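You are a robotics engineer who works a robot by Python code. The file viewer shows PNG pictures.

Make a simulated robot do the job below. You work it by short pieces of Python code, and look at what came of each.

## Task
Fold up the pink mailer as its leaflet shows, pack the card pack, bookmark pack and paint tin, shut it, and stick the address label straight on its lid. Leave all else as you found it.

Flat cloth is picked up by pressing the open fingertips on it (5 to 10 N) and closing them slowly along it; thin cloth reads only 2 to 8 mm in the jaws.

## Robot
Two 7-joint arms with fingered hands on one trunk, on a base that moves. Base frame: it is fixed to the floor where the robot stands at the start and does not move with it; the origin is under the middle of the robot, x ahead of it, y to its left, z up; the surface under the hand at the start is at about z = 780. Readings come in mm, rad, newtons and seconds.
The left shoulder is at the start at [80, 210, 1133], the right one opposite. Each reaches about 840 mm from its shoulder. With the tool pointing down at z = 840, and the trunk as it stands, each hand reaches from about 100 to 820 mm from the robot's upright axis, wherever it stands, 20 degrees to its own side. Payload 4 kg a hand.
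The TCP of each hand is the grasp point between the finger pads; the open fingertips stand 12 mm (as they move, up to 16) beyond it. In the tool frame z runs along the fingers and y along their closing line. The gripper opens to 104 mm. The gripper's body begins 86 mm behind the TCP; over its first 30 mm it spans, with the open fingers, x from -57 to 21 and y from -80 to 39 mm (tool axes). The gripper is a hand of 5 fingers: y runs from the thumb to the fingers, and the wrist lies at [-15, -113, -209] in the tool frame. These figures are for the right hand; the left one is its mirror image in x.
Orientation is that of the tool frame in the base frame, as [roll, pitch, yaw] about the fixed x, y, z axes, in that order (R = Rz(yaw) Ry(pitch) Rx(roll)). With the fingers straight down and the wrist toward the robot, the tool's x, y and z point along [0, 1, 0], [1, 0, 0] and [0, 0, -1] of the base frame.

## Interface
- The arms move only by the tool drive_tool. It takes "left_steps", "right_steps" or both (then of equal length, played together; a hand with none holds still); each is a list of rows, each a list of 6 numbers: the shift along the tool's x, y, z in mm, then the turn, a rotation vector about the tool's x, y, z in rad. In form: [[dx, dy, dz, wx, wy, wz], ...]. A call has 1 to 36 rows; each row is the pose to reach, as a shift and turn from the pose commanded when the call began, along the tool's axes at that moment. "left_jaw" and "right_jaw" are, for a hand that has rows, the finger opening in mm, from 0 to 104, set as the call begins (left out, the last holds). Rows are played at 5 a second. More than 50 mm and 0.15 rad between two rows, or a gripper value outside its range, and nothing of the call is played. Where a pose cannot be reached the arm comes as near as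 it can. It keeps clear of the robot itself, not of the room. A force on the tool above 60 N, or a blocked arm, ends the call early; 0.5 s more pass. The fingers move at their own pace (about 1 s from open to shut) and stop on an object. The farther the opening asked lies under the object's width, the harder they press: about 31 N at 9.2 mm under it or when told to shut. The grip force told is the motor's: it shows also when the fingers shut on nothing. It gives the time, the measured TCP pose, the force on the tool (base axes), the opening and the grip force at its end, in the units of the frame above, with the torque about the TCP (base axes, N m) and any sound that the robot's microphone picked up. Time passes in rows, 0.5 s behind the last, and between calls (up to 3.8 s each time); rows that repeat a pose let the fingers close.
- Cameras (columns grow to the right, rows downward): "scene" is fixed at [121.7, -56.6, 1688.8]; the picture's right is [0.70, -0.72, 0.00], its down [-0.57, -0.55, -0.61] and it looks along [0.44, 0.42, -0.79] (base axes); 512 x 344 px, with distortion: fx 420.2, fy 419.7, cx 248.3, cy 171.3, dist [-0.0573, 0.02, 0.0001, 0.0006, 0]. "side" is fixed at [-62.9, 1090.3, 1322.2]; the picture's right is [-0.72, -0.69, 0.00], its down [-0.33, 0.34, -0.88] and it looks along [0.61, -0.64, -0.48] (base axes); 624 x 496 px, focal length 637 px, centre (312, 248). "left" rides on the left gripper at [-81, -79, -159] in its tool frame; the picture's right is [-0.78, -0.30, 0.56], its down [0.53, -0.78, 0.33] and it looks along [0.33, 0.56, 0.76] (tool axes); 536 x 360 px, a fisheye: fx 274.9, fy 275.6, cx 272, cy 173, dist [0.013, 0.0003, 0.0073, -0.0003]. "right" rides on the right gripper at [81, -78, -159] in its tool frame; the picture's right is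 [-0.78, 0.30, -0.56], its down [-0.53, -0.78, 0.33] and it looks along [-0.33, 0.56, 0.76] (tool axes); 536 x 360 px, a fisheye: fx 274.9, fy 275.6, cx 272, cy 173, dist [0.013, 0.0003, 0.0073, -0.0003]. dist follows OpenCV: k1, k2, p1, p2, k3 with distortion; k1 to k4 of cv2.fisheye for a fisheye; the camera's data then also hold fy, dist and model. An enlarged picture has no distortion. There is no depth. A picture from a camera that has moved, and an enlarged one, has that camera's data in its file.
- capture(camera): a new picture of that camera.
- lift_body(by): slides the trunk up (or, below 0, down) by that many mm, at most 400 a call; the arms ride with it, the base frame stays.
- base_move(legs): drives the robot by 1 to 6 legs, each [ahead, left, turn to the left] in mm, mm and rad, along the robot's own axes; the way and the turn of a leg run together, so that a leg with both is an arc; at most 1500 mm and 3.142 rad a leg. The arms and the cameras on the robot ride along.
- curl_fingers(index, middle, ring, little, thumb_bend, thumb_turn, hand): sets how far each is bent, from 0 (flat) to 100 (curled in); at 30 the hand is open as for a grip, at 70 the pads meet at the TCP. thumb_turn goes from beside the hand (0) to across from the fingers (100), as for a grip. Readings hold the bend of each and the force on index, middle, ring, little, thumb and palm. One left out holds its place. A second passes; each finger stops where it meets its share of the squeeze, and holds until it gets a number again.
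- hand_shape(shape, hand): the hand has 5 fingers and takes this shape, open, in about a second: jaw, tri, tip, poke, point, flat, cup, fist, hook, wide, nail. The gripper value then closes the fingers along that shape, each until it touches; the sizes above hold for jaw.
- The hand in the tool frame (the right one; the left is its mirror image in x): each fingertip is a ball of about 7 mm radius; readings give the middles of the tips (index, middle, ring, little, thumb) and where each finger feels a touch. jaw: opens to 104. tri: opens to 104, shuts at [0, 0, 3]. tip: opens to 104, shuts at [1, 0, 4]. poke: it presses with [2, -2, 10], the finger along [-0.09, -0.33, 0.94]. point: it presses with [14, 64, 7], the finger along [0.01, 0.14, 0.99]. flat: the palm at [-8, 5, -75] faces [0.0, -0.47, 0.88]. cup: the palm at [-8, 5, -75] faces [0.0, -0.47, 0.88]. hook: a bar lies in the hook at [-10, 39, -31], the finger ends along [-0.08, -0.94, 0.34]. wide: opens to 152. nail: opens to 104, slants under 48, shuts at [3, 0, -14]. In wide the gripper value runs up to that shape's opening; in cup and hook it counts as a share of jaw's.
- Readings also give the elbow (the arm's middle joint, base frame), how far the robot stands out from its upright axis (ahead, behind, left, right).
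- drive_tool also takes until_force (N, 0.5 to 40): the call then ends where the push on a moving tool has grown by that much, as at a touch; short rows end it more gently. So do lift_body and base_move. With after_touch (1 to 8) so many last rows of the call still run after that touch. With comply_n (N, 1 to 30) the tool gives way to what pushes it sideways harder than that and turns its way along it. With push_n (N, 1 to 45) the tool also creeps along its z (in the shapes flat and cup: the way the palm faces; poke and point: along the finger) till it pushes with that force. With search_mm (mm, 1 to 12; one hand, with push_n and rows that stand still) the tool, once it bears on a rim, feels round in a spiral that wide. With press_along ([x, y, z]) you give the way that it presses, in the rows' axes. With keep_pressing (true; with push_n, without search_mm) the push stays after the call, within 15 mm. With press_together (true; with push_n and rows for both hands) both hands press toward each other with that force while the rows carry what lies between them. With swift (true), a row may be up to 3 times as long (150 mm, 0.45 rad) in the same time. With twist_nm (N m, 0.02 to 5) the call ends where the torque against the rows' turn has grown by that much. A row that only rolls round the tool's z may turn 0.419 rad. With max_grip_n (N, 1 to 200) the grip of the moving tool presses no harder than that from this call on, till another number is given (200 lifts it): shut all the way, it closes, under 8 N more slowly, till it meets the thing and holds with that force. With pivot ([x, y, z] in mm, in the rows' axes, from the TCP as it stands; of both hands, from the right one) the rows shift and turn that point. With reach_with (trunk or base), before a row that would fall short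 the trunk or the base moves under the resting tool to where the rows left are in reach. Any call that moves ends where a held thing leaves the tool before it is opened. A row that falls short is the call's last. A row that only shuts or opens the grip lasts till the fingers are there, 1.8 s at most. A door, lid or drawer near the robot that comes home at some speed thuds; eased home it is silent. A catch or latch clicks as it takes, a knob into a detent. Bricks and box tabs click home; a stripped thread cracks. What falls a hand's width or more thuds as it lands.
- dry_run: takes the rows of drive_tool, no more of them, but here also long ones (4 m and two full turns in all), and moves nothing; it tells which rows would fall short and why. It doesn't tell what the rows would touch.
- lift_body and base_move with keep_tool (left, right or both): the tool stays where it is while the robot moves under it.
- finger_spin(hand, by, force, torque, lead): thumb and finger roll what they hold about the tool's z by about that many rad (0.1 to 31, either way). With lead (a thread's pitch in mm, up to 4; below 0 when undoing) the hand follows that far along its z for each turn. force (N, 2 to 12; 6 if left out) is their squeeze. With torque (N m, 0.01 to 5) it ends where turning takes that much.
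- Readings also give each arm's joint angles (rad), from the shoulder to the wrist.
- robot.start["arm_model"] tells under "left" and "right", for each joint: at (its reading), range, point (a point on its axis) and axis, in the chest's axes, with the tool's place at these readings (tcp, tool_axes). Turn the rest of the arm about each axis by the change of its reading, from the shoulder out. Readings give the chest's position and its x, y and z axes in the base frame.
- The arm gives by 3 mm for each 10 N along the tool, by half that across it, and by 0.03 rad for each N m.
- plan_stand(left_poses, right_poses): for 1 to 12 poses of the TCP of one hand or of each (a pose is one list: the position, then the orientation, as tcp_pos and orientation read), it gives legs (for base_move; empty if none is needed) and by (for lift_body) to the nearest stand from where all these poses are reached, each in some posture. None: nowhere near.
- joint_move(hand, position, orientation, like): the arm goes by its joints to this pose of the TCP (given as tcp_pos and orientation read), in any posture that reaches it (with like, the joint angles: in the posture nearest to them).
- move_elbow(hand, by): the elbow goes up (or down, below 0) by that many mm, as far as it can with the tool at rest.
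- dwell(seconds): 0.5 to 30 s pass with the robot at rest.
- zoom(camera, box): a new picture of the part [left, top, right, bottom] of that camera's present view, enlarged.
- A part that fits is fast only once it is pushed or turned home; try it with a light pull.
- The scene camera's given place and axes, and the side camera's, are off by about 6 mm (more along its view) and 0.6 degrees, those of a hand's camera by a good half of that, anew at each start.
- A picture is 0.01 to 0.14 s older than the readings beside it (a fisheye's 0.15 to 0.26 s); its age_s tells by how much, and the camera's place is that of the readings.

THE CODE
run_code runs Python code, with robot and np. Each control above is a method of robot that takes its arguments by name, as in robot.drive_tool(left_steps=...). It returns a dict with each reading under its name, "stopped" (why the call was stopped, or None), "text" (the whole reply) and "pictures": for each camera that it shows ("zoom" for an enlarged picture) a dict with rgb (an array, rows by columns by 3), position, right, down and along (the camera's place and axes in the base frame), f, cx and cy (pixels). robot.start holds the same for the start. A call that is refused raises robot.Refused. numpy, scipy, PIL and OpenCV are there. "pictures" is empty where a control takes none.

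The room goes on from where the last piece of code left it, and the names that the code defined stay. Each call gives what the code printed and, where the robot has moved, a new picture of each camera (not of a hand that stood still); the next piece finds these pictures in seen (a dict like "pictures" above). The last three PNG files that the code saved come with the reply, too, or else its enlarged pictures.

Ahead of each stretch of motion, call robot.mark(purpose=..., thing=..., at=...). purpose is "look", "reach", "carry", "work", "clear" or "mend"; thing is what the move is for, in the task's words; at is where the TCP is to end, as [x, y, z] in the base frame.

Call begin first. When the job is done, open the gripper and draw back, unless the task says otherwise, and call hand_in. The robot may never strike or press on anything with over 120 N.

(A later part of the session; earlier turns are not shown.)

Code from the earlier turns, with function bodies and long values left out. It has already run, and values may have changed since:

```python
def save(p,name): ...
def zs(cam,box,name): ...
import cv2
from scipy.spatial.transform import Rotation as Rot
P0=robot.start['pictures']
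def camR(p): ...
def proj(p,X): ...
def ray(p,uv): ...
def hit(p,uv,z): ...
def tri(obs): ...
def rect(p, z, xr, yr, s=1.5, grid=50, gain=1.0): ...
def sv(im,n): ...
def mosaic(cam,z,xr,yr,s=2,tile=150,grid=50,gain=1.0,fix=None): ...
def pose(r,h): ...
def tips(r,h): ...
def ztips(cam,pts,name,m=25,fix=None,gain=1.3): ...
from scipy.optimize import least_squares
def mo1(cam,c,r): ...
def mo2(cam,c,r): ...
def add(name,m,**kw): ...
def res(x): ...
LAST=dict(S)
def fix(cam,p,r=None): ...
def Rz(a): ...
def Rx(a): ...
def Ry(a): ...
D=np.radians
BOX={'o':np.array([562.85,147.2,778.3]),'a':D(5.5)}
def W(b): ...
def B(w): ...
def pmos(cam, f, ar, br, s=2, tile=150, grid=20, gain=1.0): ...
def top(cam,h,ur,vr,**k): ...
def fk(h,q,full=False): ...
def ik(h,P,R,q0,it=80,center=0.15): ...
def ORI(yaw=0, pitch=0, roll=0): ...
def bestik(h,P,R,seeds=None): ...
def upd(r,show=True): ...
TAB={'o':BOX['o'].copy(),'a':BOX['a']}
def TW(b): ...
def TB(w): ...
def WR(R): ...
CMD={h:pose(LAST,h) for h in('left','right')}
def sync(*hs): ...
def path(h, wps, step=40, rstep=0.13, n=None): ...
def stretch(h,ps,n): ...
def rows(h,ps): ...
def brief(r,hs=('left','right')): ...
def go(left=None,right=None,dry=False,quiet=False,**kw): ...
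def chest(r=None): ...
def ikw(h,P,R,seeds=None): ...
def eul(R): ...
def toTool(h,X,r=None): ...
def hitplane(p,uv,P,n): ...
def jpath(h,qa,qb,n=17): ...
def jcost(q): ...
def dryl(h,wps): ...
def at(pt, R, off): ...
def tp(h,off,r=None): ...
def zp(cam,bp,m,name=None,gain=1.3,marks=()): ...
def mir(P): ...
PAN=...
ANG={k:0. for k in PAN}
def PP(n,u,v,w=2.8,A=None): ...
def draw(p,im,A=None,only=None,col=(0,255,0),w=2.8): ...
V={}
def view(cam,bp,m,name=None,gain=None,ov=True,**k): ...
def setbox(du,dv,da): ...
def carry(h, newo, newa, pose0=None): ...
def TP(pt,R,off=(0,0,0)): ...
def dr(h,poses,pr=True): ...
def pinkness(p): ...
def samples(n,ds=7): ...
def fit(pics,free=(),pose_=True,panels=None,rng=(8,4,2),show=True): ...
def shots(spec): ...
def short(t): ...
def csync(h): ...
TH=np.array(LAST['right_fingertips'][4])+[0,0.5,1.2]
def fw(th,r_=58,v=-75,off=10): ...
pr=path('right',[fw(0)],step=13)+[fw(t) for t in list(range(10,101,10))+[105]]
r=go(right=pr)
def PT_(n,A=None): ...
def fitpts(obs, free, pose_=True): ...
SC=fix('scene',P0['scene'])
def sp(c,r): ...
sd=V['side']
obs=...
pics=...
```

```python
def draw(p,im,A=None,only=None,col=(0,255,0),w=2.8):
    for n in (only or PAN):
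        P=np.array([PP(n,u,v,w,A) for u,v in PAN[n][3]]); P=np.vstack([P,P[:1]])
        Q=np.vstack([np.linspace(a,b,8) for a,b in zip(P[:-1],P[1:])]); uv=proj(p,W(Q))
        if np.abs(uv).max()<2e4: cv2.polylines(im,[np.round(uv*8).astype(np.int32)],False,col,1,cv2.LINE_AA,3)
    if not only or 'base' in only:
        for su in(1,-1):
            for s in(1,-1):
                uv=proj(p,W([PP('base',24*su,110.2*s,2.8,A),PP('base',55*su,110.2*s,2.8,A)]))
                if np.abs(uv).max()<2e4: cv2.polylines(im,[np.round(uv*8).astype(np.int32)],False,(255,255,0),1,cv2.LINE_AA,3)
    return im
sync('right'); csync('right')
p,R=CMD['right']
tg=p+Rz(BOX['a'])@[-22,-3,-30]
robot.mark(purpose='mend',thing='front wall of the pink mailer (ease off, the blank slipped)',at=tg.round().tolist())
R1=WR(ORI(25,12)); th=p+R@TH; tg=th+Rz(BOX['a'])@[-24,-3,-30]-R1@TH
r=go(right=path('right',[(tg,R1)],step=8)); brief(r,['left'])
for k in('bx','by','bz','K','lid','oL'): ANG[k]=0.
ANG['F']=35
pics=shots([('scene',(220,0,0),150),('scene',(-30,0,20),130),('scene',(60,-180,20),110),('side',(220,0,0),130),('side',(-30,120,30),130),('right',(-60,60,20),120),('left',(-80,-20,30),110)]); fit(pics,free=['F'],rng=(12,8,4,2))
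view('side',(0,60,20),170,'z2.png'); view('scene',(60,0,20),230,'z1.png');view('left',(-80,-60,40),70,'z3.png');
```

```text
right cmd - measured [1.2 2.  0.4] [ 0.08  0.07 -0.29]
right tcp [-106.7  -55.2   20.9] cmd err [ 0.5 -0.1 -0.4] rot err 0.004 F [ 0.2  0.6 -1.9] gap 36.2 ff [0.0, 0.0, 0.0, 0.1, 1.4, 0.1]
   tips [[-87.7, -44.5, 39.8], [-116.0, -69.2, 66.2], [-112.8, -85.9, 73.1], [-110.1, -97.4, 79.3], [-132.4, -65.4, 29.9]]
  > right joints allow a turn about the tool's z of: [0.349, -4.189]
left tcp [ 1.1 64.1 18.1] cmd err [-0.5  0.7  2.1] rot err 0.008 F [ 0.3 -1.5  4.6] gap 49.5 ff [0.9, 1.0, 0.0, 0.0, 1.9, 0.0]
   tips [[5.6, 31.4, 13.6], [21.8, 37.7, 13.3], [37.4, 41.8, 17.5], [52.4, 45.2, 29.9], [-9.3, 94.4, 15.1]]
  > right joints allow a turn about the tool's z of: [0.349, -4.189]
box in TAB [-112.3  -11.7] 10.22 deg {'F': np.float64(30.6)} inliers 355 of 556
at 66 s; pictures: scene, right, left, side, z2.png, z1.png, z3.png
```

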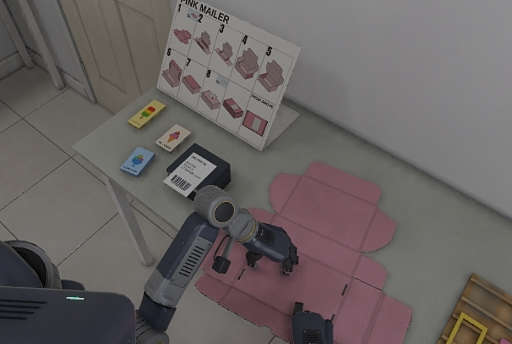

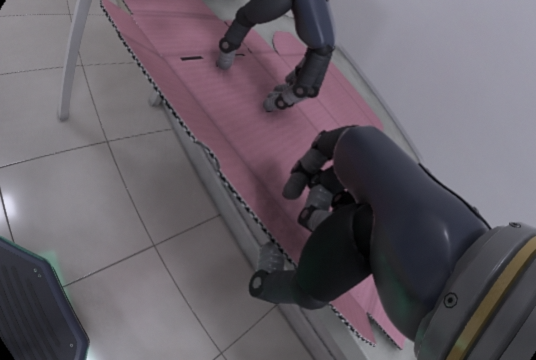

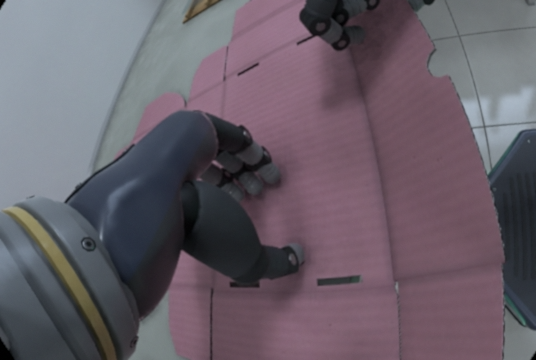

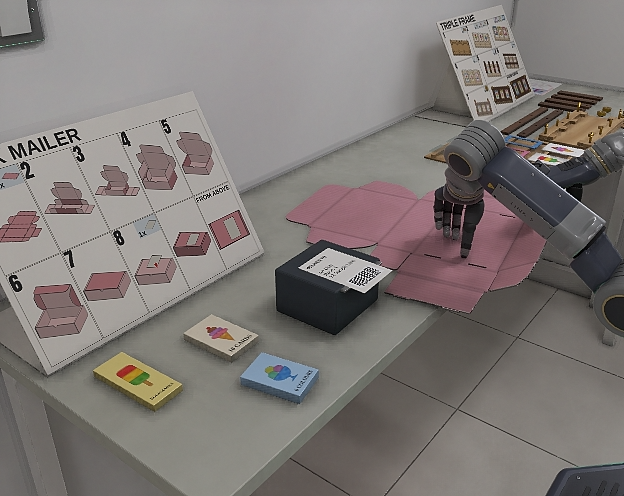

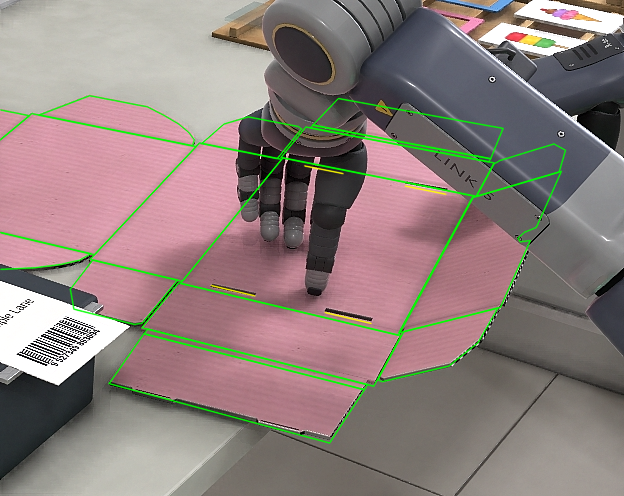

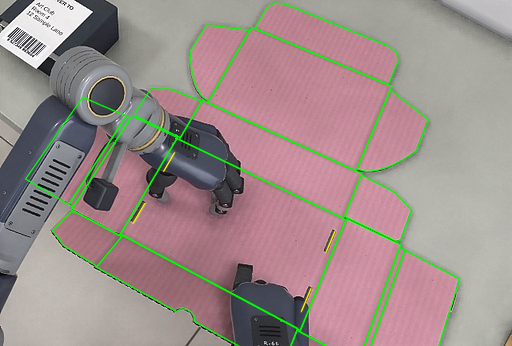

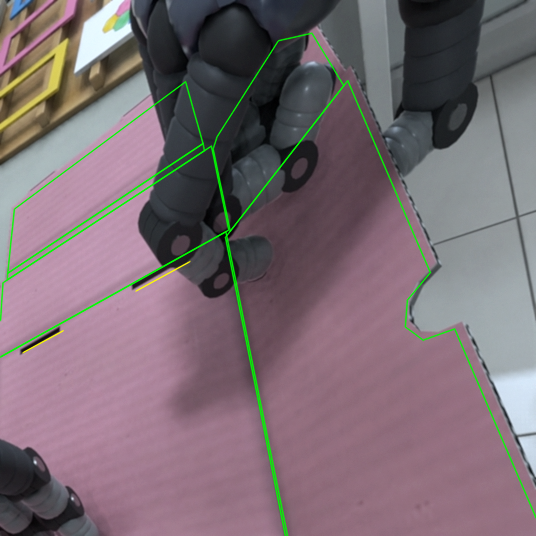

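```python
def fw(th,r_=58,v=-65,off=10,yaw=30):
    t=D(th); return at((-74.5-r_*np.cos(t)-off*np.sin(t),v,1.4+r_*np.sin(t)-off*np.cos(t)),ORI(yaw,12),TH)
csync('left'); csync('right')
RL=WR(ORI(-75,-0.5)); p=CMD['left'][0]
robot.mark(purpose='mend',thing='base panel of the pink mailer (firmer hold)',at=W((22,58,15)).round().tolist())
r=go(left=path('left',[(p+[0,0,9],CMD['left'][1]),(W((22,58,24)),RL),(W((22,58,17)),RL)],step=12),right=path('right',[fw(22,62)],step=5))
r=go(left=[CMD['left']]*5,push_n=25)
r=upd(robot.dwell(seconds=0.5)) if False else r
pics=shots([('scene',(220,0,0),150),('scene',(-30,0,20),130),('scene',(60,-180,20),110),('side',(220,0,0),130),('side',(-30,120,30),130)]); fit(pics,free=['F'],rng=(8,4,2))
csync('left')
```

```text
left cmd - measured [ 0.3 -0.1 -3.5] [ 0.07 -0.08  0.01]
right cmd - measured [-0.6  0.2  0.6] [ 0.17  0.08 -0.1 ]
left tcp [20.9 57.9 16.9] cmd err [-1.1 -0.1 -0.1] rot err 0.006 F [-0.6 -0.   0.2] gap 49.7 ff [0.1, 0.4, 0.0, 0.0, 0.1, 0.1]
   tips [[23.2, 25.0, 12.2], [39.8, 30.2, 11.9], [55.6, 33.3, 16.0], [70.9, 35.6, 28.4], [12.1, 90.2, 14.3]]
right tcp [-111.6  -52.4    7.9] cmd err [-0.4 -0.3  0.8] rot err 0.004 F [-1.  -0.1  0.4] gap 36.8 ff [0.0, 0.1, 0.1, 0.1, 0.1, 0.0]
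   tips [[-93.6, -40.2, 26.7], [-119.5, -67.3, 53.2], [-114.8, -83.7, 60.0], [-111.1, -94.9, 66.3], [-137.3, -65.6, 17.7]]
  > left joints allow a turn about the tool's z of: [2.618, -4.014]
  > right joints allow a turn about the tool's z of: [0.349, -4.538]
left tcp [21.5 57.  16.9] cmd err [-0.5 -1.  -0.1] rot err 0.014 F [-1.9  2.5 26.8] gap 48.9 ff [11.5, 2.5, 0.0, 0.0, 13.4, 0.0]
   tips [[23.6, 26.6, 12.9], [40.5, 29.2, 12.4], [56.3, 32.4, 16.7], [71.4, 34.8, 29.2], [12.8, 89.2, 13.7]]
  > left joints allow a turn about the tool's z of: [2.618, -4.014]
box in TAB [-111.4   -9.8] 10.20 deg {'F': np.float64(20.7)} inliers 357 of 421
left cmd - measured [  0.4   0.8 -14.1] [ 0.58 -0.52  0.22]
at 69 s; pictures: scene, right, left, side, 525_zoom.png, 527_zoom.png, 529_zoom.png
```

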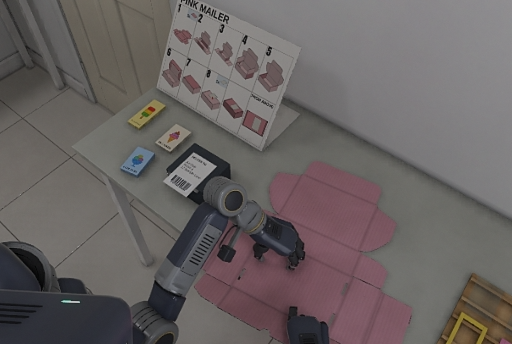

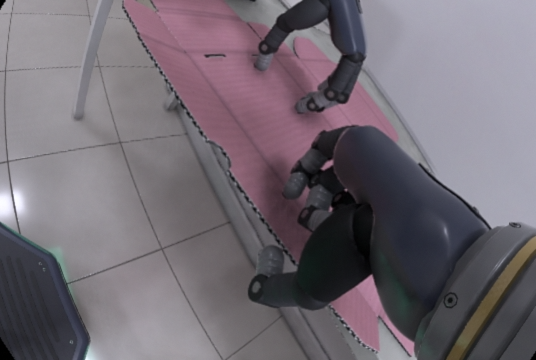

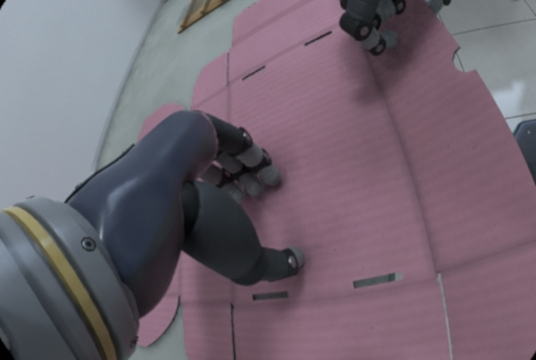

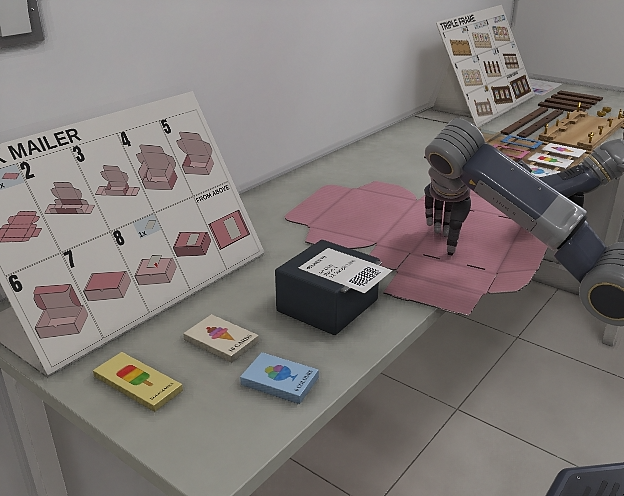

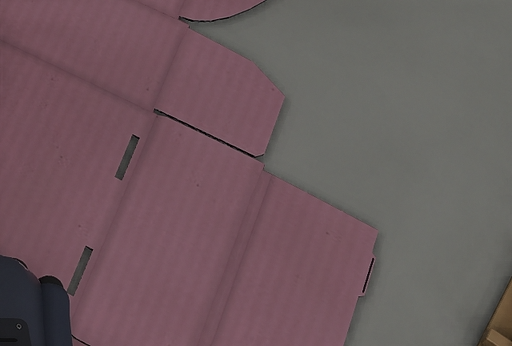

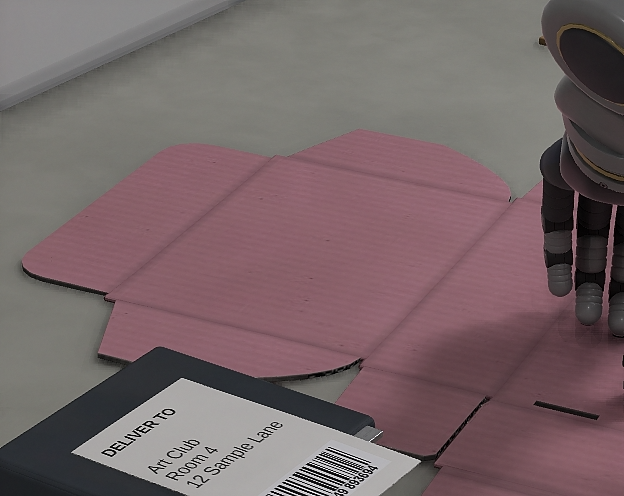

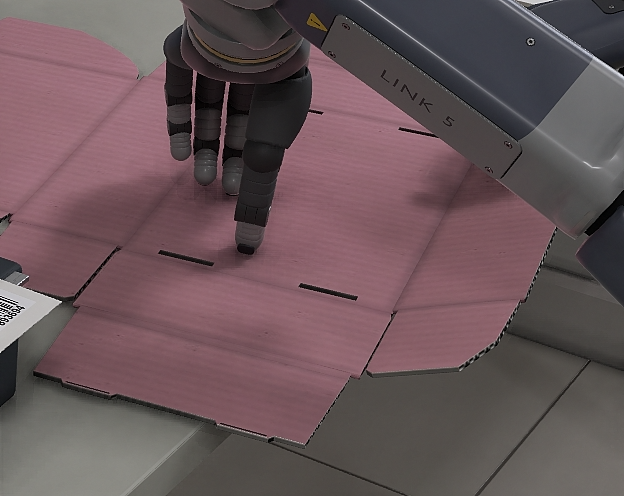

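```python
pr=[fw(t,np.interp(t,[22,120],[62,54])) for t in np.linspace(30,120,12)]
go(right=pr,dry=True)
robot.mark(purpose='work',thing='front wall of the pink mailer (fold up)',at=pr[-1][0].round().tolist())
r=go(right=pr); brief(r,['left'])
ANG['F']=116
pics=shots([('scene',(220,0,0),150),('scene',(-30,30,20),130),('scene',(60,-180,20),110),('side',(220,0,0),130),('side',(-30,120,30),130)]); fit(pics,free=['F'],rng=(10,6,4,2))
view('side',(-40,100,30),120,'z1.png'); view('left',(-60,-40,40),80,'z2.png');view('right',(-60,40,40),100,'z3.png');
```

```text
12 rows: every row is in reach
right fingertips at the last pose, as now bent (base frame): [[450.0, 85.0, 842.0], [433.0, 52.0, 868.0], [442.0, 37.0, 875.0], [449.0, 27.0, 882.0], [415.0, 49.0, 832.0]]
right tcp [-34.2 -51.2  46.6] cmd err [-2.6  0.9  1.7] rot err 0.002 F [-2.8 -1.7  1.5] gap 36.2 ff [0.1, 0.0, 0.1, 0.0, 3.9, 0.0]
   tips [[-16.1, -38.9, 65.4], [-42.1, -66.0, 91.9], [-37.4, -82.3, 98.8], [-33.7, -93.6, 105.0], [-59.8, -64.5, 56.3]]
  > right joints allow a turn about the tool's z of: [1.571, -3.491]
left tcp [20.6 55.3 16.9] cmd err [-0.1 -0.9 14.1] rot err 0.018 F [ 0.3  1.4 24.1] gap 50.3 ff [10.7, 3.9, 0.0, 0.0, 10.4, 0.0]
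   tips [[23.5, 21.8, 12.7], [39.6, 27.5, 12.6], [55.4, 30.7, 16.8], [70.5, 33.3, 29.4], [11.7, 88.1, 13.8]]
  > right joints allow a turn about the tool's z of: [1.571, -3.491]
box in TAB [-111.  -10.] 10.39 deg {'F': np.float64(117.6)} inliers 425 of 517
at 72 s; pictures: scene, right, side, z1.png, z2.png, z3.png
```

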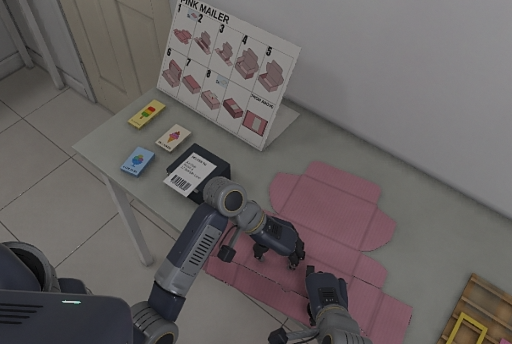

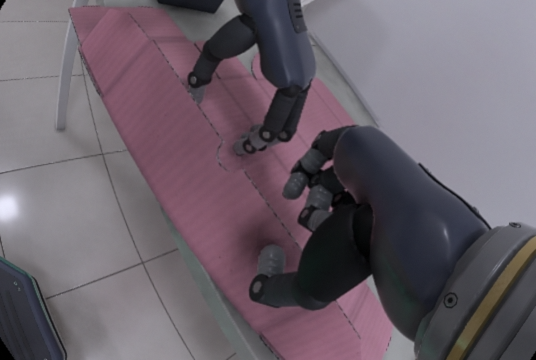

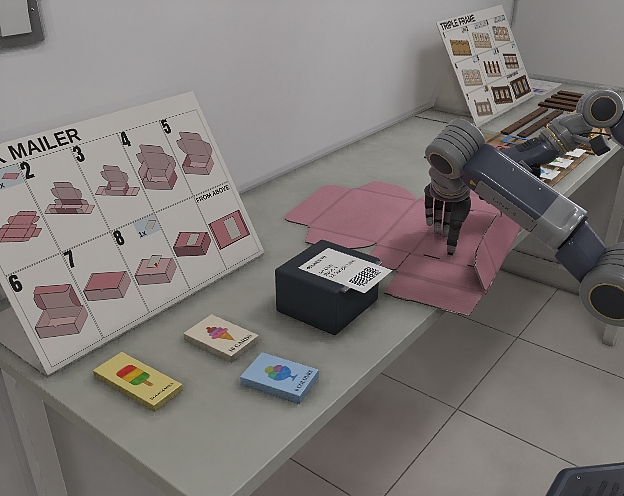

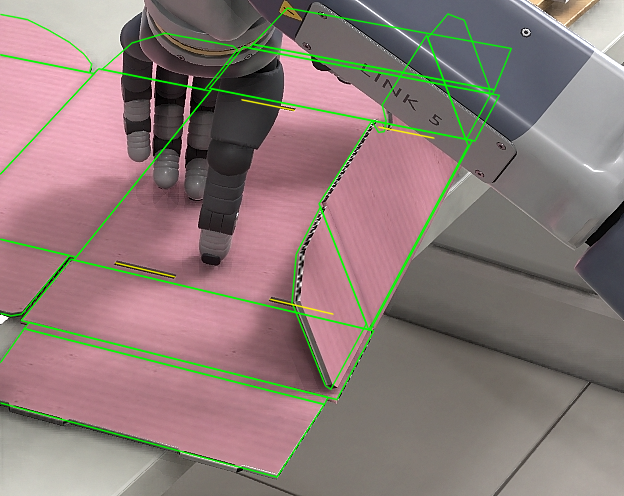

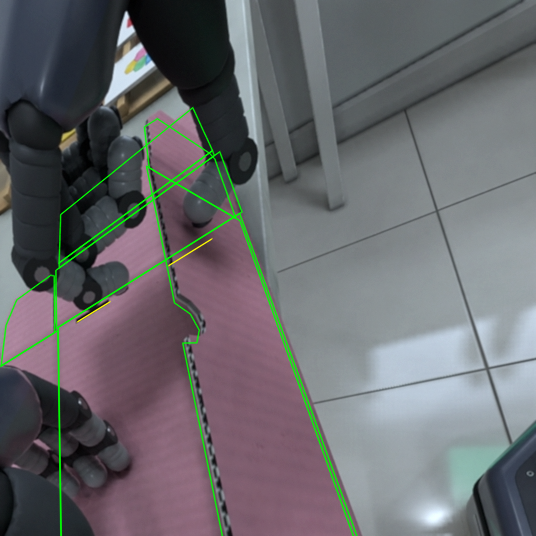

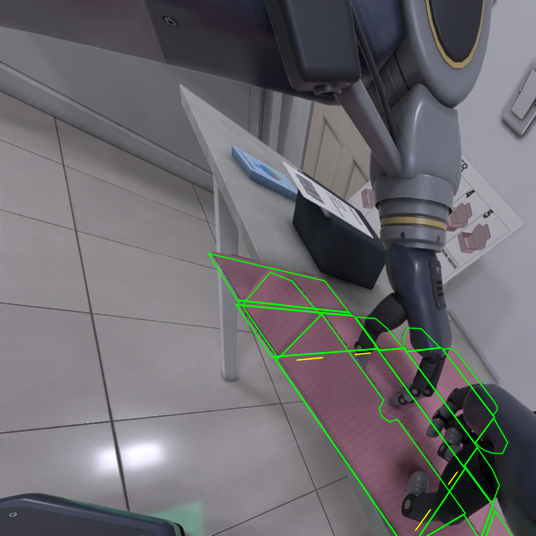

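```python
pr=[fw(t,56) for t in (110,100,90,80)]
r=go(right=pr)
ANG['F']=88
def look1(): return shots([('scene',(220,0,0),150),('scene',(-30,30,20),130),('scene',(60,-180,20),110),('side',(220,0,0),130),('side',(-30,120,30),130)])
fit(look1(),free=['F'],rng=(10,6,4,2))
view('side',(-60,140,30),70,'z1.png'); view('left',(-60,-40,40),80,'z2.png');
```

```text
right tcp [-70.8 -52.5  46.5] cmd err [-1.3 -0.4 -0.1] rot err 0.005 F [-1.3 -0.1 -0.6] gap 35.6 ff [0.0, 0.0, 0.0, 0.0, 0.8, 0.1]
   tips [[-52.8, -40.2, 65.4], [-78.8, -67.3, 91.8], [-74.3, -83.6, 98.7], [-70.6, -94.9, 104.9], [-95.7, -65.0, 56.2]]
  > right joints allow a turn about the tool's z of: [1.571, -3.665]
box in TAB [-111.    -9.9] 10.38 deg {'F': np.float64(76.7)} inliers 325 of 404
at 73 s; pictures: scene, right, side, z1.png, z2.png
```

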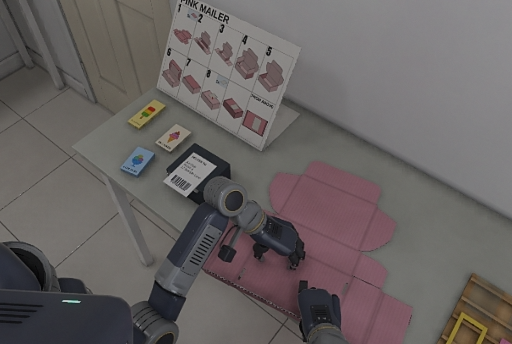

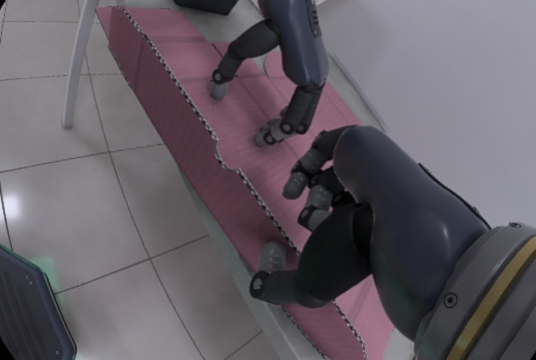

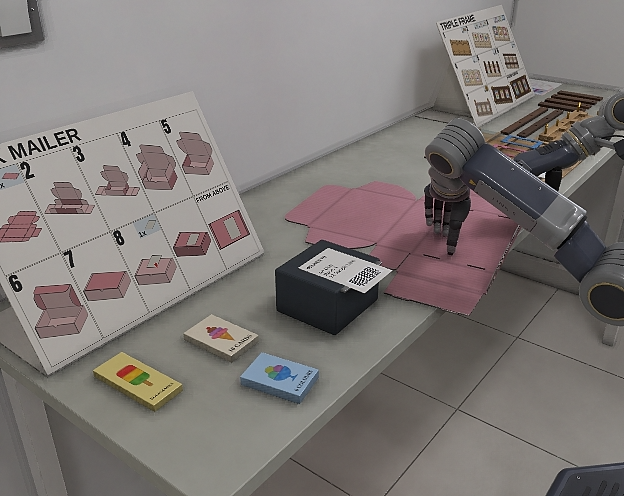

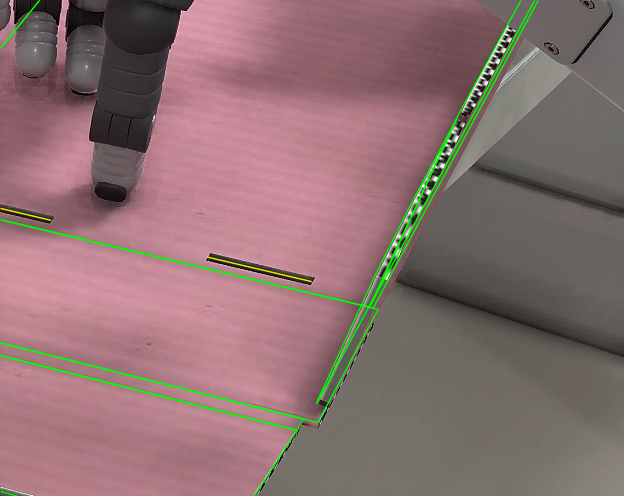

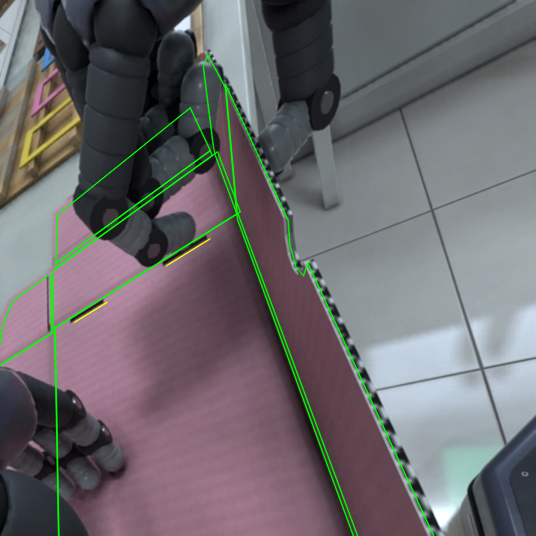

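```python
pr=[fw(t,np.interp(t,[80,154],[56,53]),off=np.interp(t,[110,154],[10,12])) for t in (92,104,116,126,136,146,154)]
go(right=pr,dry=True)
r=go(right=pr); brief(r,['left'])
ANG['F']=150
fit(look1(),free=['F'],rng=(10,6,4,2))
view('side',(-40,100,30),90,'z1.png')
pr=[fw(t,56,off=np.interp(t,[110,154],[10,12])) for t in (142,128,114,100,88,78)]
r=go(right=pr)
ANG['F']=86
fit(look1(),free=['F'],rng=(10,6,4,2))
view('side',(-60,140,30),70,'z2.png'); view('left',(-60,-40,40),80,'z3.png');
```

```text
7 rows: every row is in reach
right fingertips at the last pose, as now bent (base frame): [[474.0, 91.0, 824.0], [457.0, 58.0, 851.0], [466.0, 44.0, 858.0], [473.0, 34.0, 864.0], [440.0, 56.0, 816.0]]
right tcp [-11.7 -52.4  32.2] cmd err [-4.1 -0.3  5. ] rot err 0.003 F [-11.   -0.9  10.7] gap 37.5 ff [0.0, 0.1, 0.0, 0.0, 15.3, 0.0]
   tips [[6.3, -40.0, 51.0], [-19.6, -67.0, 77.6], [-15.0, -83.3, 84.5], [-11.2, -94.5, 90.8], [-37.7, -65.3, 42.6]]
  > right joints allow a turn about the tool's z of: [1.745, -3.316]
left tcp [21.  55.8 16.1] cmd err [ 0.6 -0.4 13.3] rot err 0.016 F [ 3.3  1.  23.1] gap 49.8 ff [5.0, 4.4, 0.0, 0.0, 13.6, 0.1]
   tips [[23.6, 22.9, 12.0], [39.8, 27.2, 12.8], [55.8, 31.2, 15.9], [70.9, 33.6, 28.5], [12.3, 87.8, 13.2]]
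  > right joints allow a turn about the tool's z of: [1.745, -3.316]
box in TAB [-107.  -10.] 12.23 deg {'F': np.float64(128.2)} inliers 383 of 482
right tcp [-70.6 -52.6  45.5] cmd err [ 0.8 -0.5 -0.4] rot err 0.005 F [-1.1  0.7  0. ] gap 36.6 ff [0.0, 0.1, 0.0, 0.1, 0.7, 0.0]
   tips [[-52.6, -40.1, 64.3], [-78.5, -67.1, 90.9], [-73.8, -83.4, 97.9], [-70.1, -94.6, 104.2], [-96.1, -65.6, 55.0]]
  > right joints allow a turn about the tool's z of: [1.571, -3.665]
box in TAB [-106.5  -10. ] 12.44 deg {'F': np.float64(76.3)} inliers 329 of 423
at 77 s; pictures: scene, right, side, z1.png, z2.png, z3.png
```

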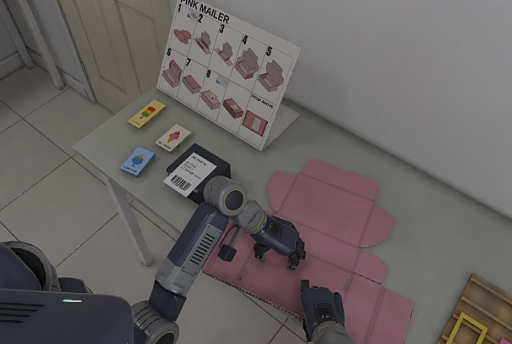

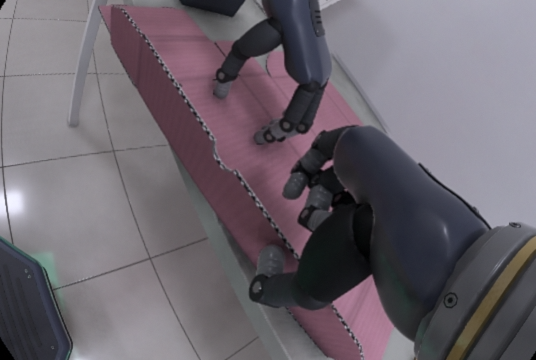

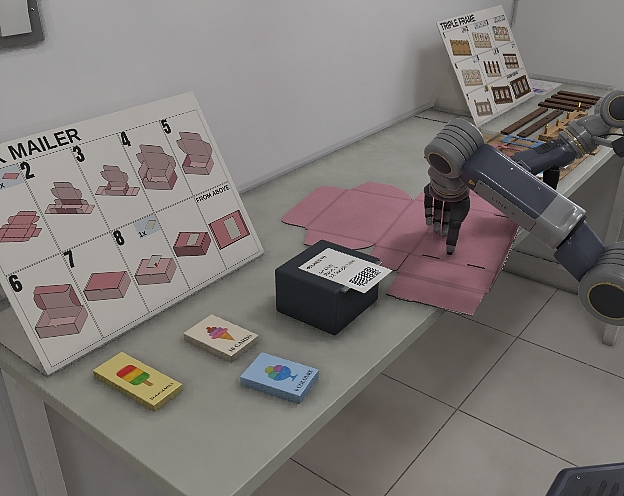

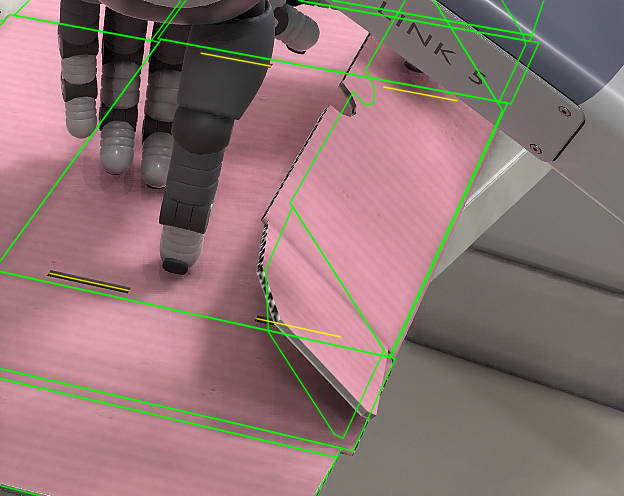

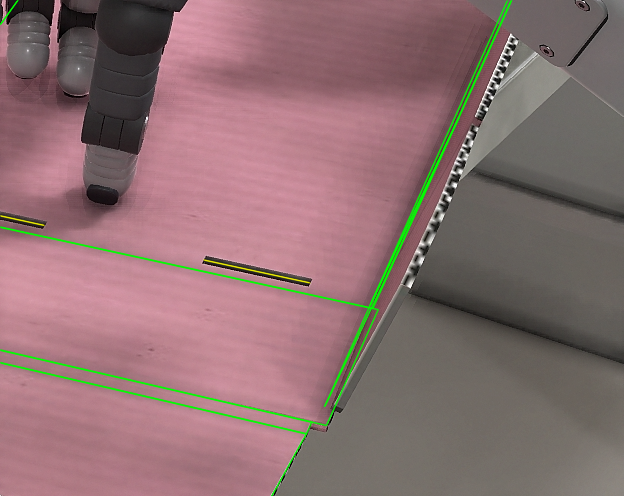

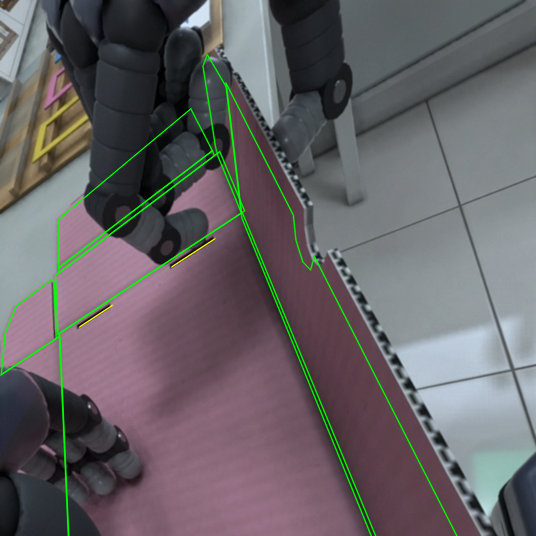

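```python
ANG['F']=71
def look2(): return shots([('scene',(220,0,0),150),('scene',(-50,60,20),130),('scene',(60,-180,20),110),('side',(220,0,0),130),('side',(-50,120,30),110),('left',(-80,20,30),110)])
fit(look2(),free=['F','eFL'],rng=(4,3,2))
csync('right')
pr=[fw(t,58) for t in (66,58,50)]
r=go(right=pr)
ANG['F']=63
fit(look2(),free=['F','eFL'],rng=(8,5,3,2))
view('side',(-70,140,30),70,'z1.png'); view('left',(-80,-40,40),80,'z2.png'); view('right',(-80,60,40),110,'z3.png');
```

```text
box in TAB [-106.5  -10.2] 12.49 deg {'F': np.float64(68.5), 'eFL': np.float64(48.2)} inliers 315 of 449
right cmd - measured [-0.7  0.5  0.2] [-0.15  0.23  0.06]
right tcp [-93.5 -53.   31.6] cmd err [ 1.4 -1.   0.4] rot err 0.006 F [-0.2  0.4 -0.7] gap 36.6 ff [0.0, 0.2, 0.0, 0.1, 0.1, 0.0]
   tips [[-75.5, -40.7, 50.4], [-101.6, -67.6, 77.0], [-97.0, -83.9, 83.9], [-93.3, -95.1, 90.2], [-119.1, -66.0, 41.1]]
  > right joints allow a turn about the tool's z of: [1.047, -3.84]
box in TAB [-106.4  -10.4] 12.50 deg {'F': np.float64(63.8), 'eFL': np.float64(48.3)} inliers 330 of 474
at 78 s; pictures: scene, right, side, z1.png, z2.png, z3.png
```

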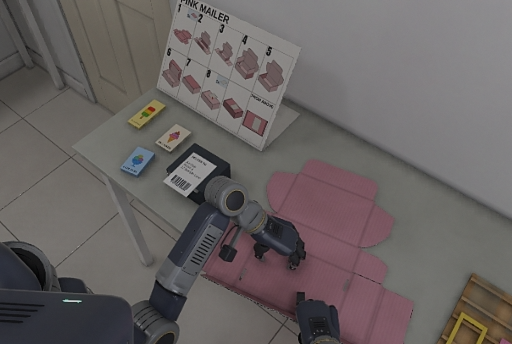

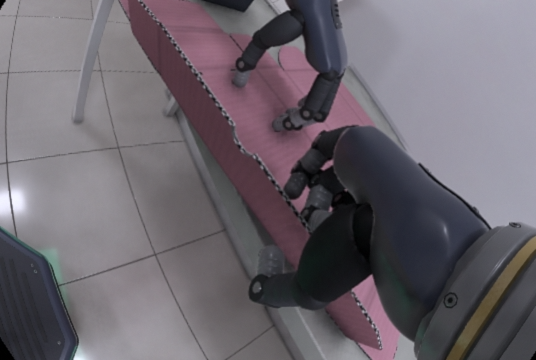

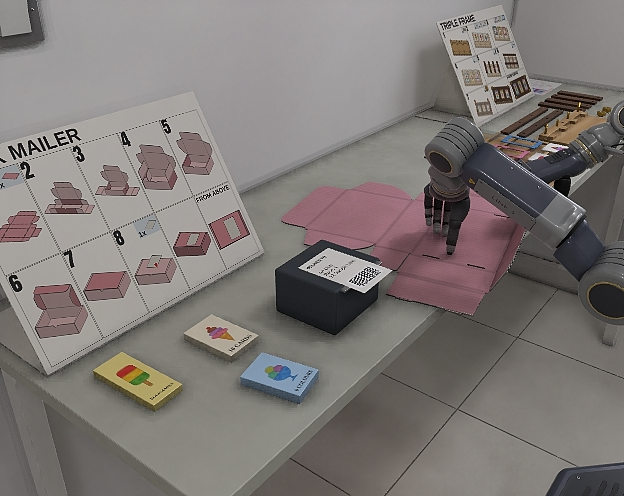

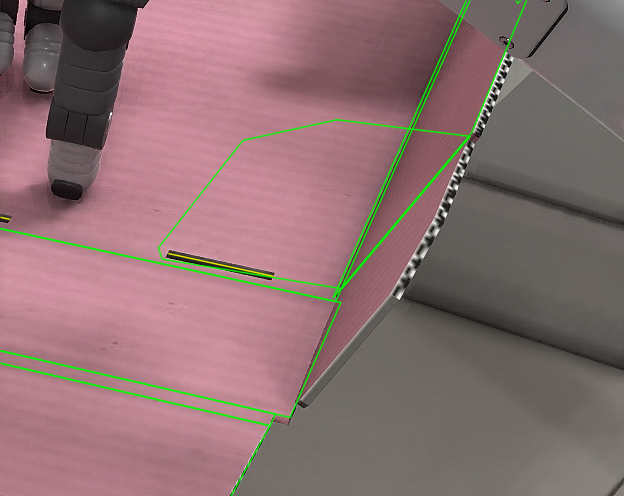

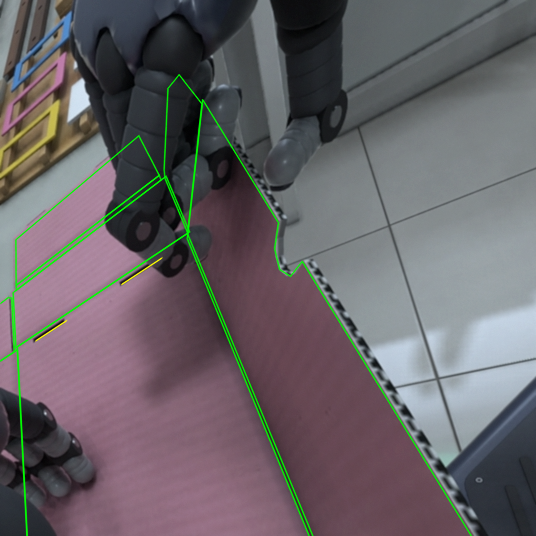

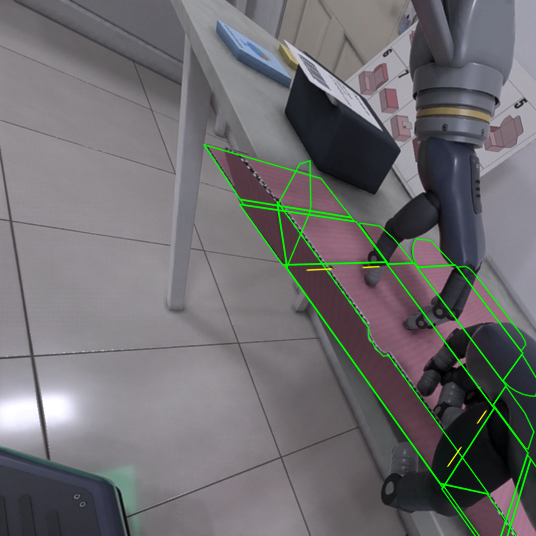

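```python
ANG['eFL']=0
def fw(th,r_=56,v=-60,off=10,yaw=20):
    t=D(th); return at((-74.5-r_*np.cos(t)-off*np.sin(t),v,1.4+r_*np.sin(t)-off*np.cos(t)),ORI(yaw,15),TH)
pr=[fw(t) for t in (58,70,82,94,106,116,122)]
robot.mark(purpose='work',thing='front wall of the pink mailer (hold the crease so it sets)',at=pr[-1][0].round().tolist())
r=go(right=pr)
ANG['F']=120; fit(look2(),free=['F'],rng=(5,3,2))
for t in (1,2,5):
    r=upd(robot.dwell(seconds=t)); print(r['clock'],r['right_finger forces'],(np.array(r['right_contact_force'])@Rz(BOX['a'])).round(2))
fit(look2(),free=['F'],rng=(5,3,2))
view('left',(-60,-40,40),80,'z2.png');
```

```text
Traceback (most recent call last):
  File "code51", line 7, in <module>
    r=go(right=pr)
  File "code17", line 43, in go
    r=upd(robot.drive_tool(**a,**kw))
          ~~~~~~~~~~~~~~~~^^^^^^^^^^
Refused: row 1 steps farther than a row can; nothing moved
at 78 s; pictures: scene, side
```

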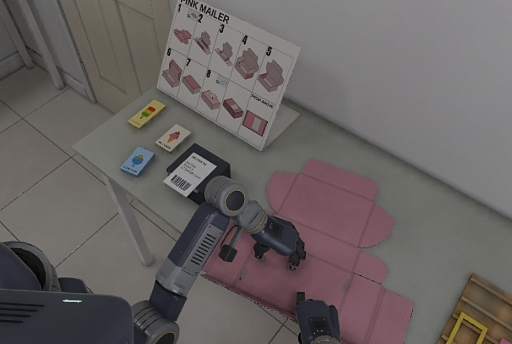

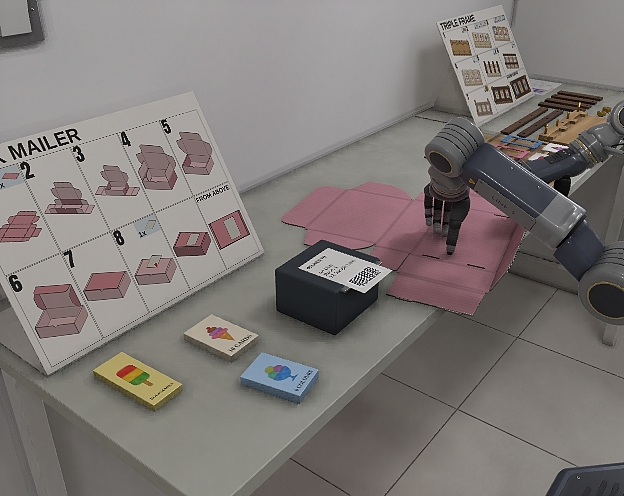

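```python
pr=path('right',[fw(60)])+[fw(t) for t in (72,83,93)]
r=go(right=pr)
ANG['F']=90; fit(look2(),free=['F'],rng=(5,3,2))
r=go(right=[fw(t) for t in (104,114,122)])
ANG['F']=120; fit(look2(),free=['F'],rng=(5,3,2))
for t in (1,2,5):
    r=upd(robot.dwell(seconds=t)); print(r['clock'],r['right_finger forces'],(np.array(r['right_contact_force'])@Rz(BOX['a'])).round(2))
fit(look2(),free=['F'],rng=(5,3,2))
view('left',(-60,-40,40),80,'z2.png');
```

```text
right tcp [-56.  -52.8  50.2] cmd err [-1.2 -1.4 -0.9] rot err 0.003 F [-1.  -1.1 -0.8] gap 36.7 ff [0.0, 0.1, 0.0, 0.1, 1.2, 0.1]
   tips [[-37.0, -44.2, 70.1], [-68.5, -66.7, 94.8], [-67.0, -83.8, 101.5], [-65.6, -95.6, 107.6], [-85.3, -60.7, 57.9]]
  > right joints allow a turn about the tool's z of: [1.396, -3.84]
box in TAB [-106.4  -10.1] 12.47 deg {'F': np.float64(89.3)} inliers 449 of 555
right tcp [-25.9 -51.2  47.6] cmd err [0.6 0.2 0.2] rot err 0.006 F [-3.   0.2 -0.1] gap 36.5 ff [0.0, 0.0, 0.0, 0.0, 2.7, 0.1]
   tips [[-6.9, -42.5, 67.4], [-38.3, -65.1, 92.2], [-36.8, -82.2, 98.9], [-35.3, -94.0, 105.0], [-53.6, -59.5, 55.4]]
  > right joints allow a turn about the tool's z of: [1.571, -3.665]
box in TAB [-106.4  -10.2] 12.48 deg {'F': np.float64(122.7)} inliers 468 of 607
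81.4 [0.0, 0.0, 0.0, 0.0, 2.7, 0.0] [-2.47  0.49  0.6 ]
83.4 [0.0, 0.1, 0.0, 0.0, 2.9, 0.1] [-2.53  0.3   1.2 ]
88.4 [0.0, 0.1, 0.1, 0.0, 2.6, 0.1] [-2.3  -0.94  1.3 ]
box in TAB [-106.5  -10.1] 12.49 deg {'F': np.float64(123.1)} inliers 477 of 595
at 88 s; pictures: scene, right, side, z2.png
```

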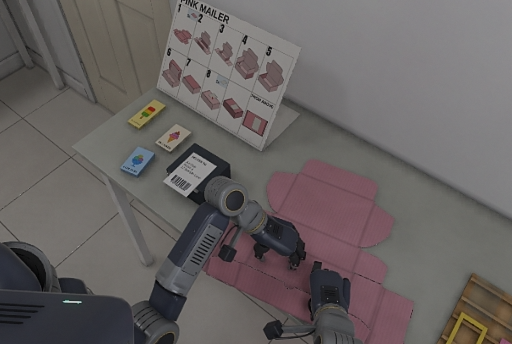

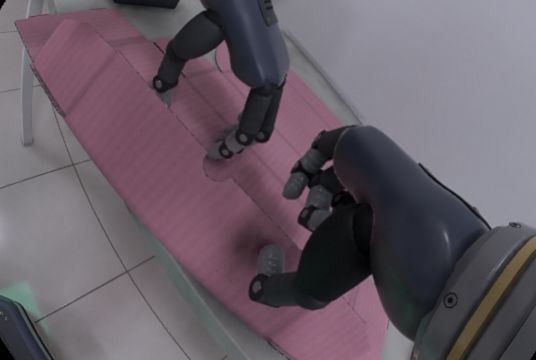

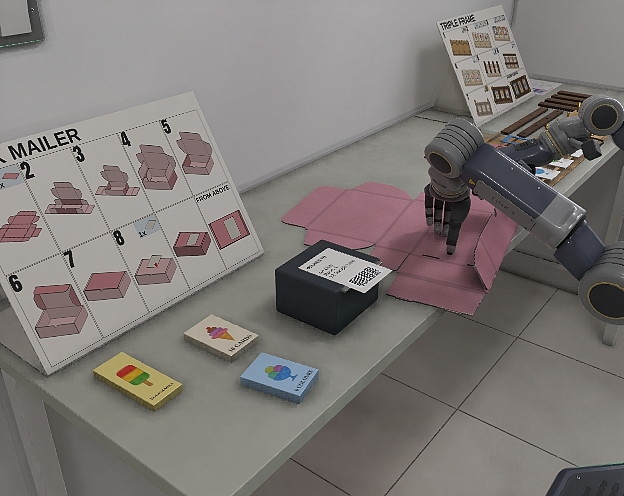

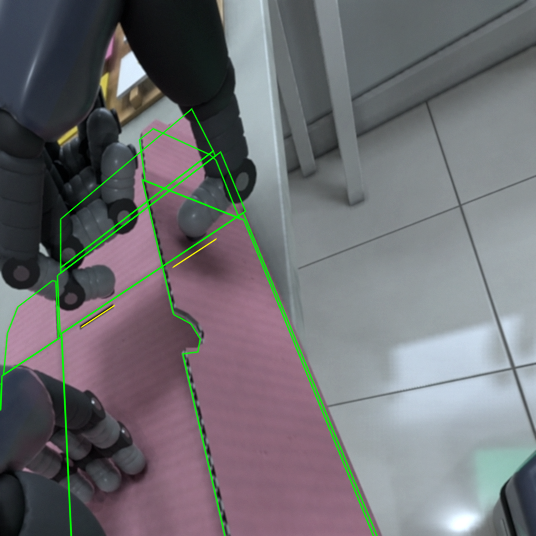

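```python
csync('left'); csync('right')
LT=np.array(LAST['left_fingertips'][4])
r=go(right=[fw(t) for t in (108,92,76,62)],quiet=True)
pl0,Rl0=pose(LAST,'left')
RP=ORI(-70,15)
pl=path('left',[(pl0+[0,0,4],Rl0),(W((15,110,60)),WR(ORI(-72,5))),at((-40,235,50),RP,LT),at((-56,243,28),RP,LT)],step=25)
p,R=CMD['right']
pr=path('right',[(p+Rz(BOX['a'])@[-4,0,14],R),(p+Rz(BOX['a'])@[0,-5,45],R),(W((20,-85,105)),WR(ORI(5,5)))],step=22)
go(left=pl,right=pr,dry=True)
robot.mark(purpose='reach',thing='overhanging corner of the pink mailer',at=pl[-1][0].round().tolist())
r=go(left=pl,right=pr)
ANG['F']=62
def look3(): return shots([('scene',(220,0,0),150),('scene',(-50,40,20),130),('scene',(60,-180,20),110),('side',(220,0,0),130),('side',(-30,60,30),130),('right',(0,40,0),150)])
fit(look3(),free=['F'],rng=(6,4,2))
view('scene',(0,0,20),200,'z1.png');
print(B(LAST['chest position']),np.degrees(np.arctan2(LAST['chest axes'][0][1],LAST['chest axes'][0][0])-BOX['a']))
```

```text
left cmd - measured [ -2.    2.8 -13.6] [ 0.46 -0.4  -0.07]
right cmd - measured [-0.1  1.5 -0.3] [-0.24 -0.13  0.05]
11 rows: every row is in reach
left fingertips at the last pose, as now bent (base frame): [[365.0, 286.0, 823.0], [378.0, 297.0, 823.0], [390.0, 306.0, 826.0], [402.0, 318.0, 838.0], [330.0, 340.0, 806.0]]
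right fingertips at the last pose, as now bent (base frame): [[524.0, 63.0, 899.0], [499.0, 41.0, 930.0], [502.0, 24.0, 937.0], [505.0, 13.0, 944.0], [477.0, 43.0, 896.0]]
left tcp [-44.1 213.3  40.5] cmd err [0.8 0.4 0.8] rot err 0.004 F [0.3 0.6 0.1] gap 49.8 ff [0.1, 0.0, 0.0, 0.1, 0.0, 0.0]
   tips [[-38.7, 181.9, 44.3], [-23.1, 186.5, 45.1], [-7.7, 192.6, 48.5], [6.0, 199.4, 61.0], [-55.2, 242.5, 29.0]]
right tcp [ 19.8 -84.9 104.2] cmd err [-0.2  0.1 -0.8] rot err 0.005 F [-0.7  0.3 -0.5] gap 36.3 ff [0.1, 0.1, 0.0, 0.0, 0.1, 0.0]
   tips [[43.5, -81.1, 120.2], [12.2, -94.5, 150.9], [10.4, -111.2, 158.3], [9.9, -122.9, 164.7], [-7.5, -85.6, 117.0]]
  > left joints allow a turn about the tool's z of: [0.175, -2.269]
  > right joints allow a turn about the tool's z of: [1.047, -3.491]
box in TAB [-106.4  -10. ] 12.46 deg {'F': np.float64(71.9)} inliers 423 of 597
[-466.95860112   98.27844253  354.5       ] -12.450696872265866
at 93 s; pictures: scene, right, left, side, z1.png
```

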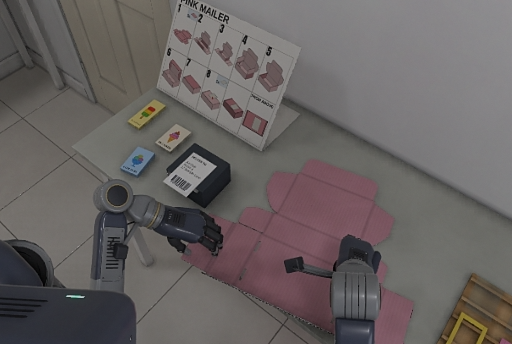

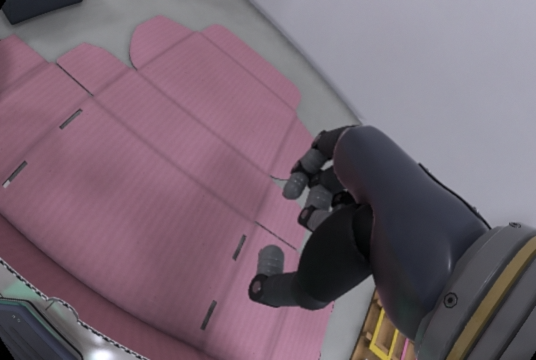

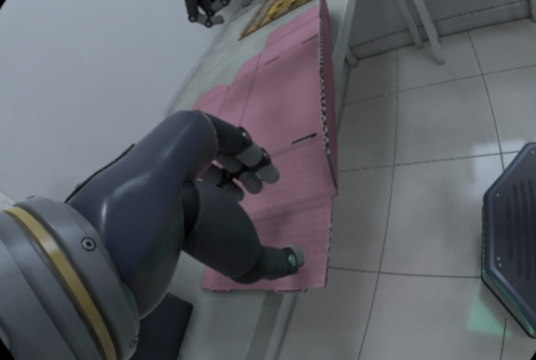

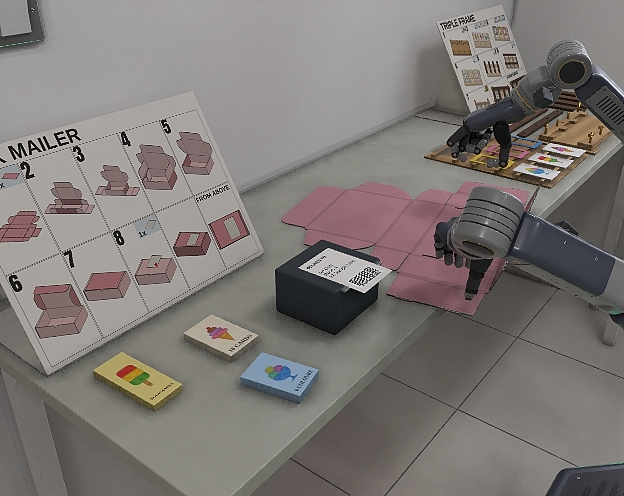

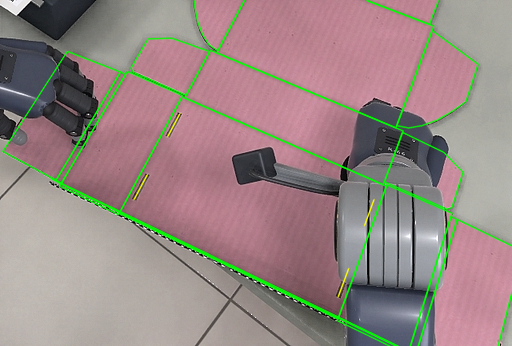

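```python
view('left',(-85,120,35),70,'z1.png'); view('right',(-85,20,35),70,'z2.png'); view('side',(-85,-60,35),80,'z3.png');
```

```text
at 93 s; pictures: z1.png, z2.png, z3.png
```

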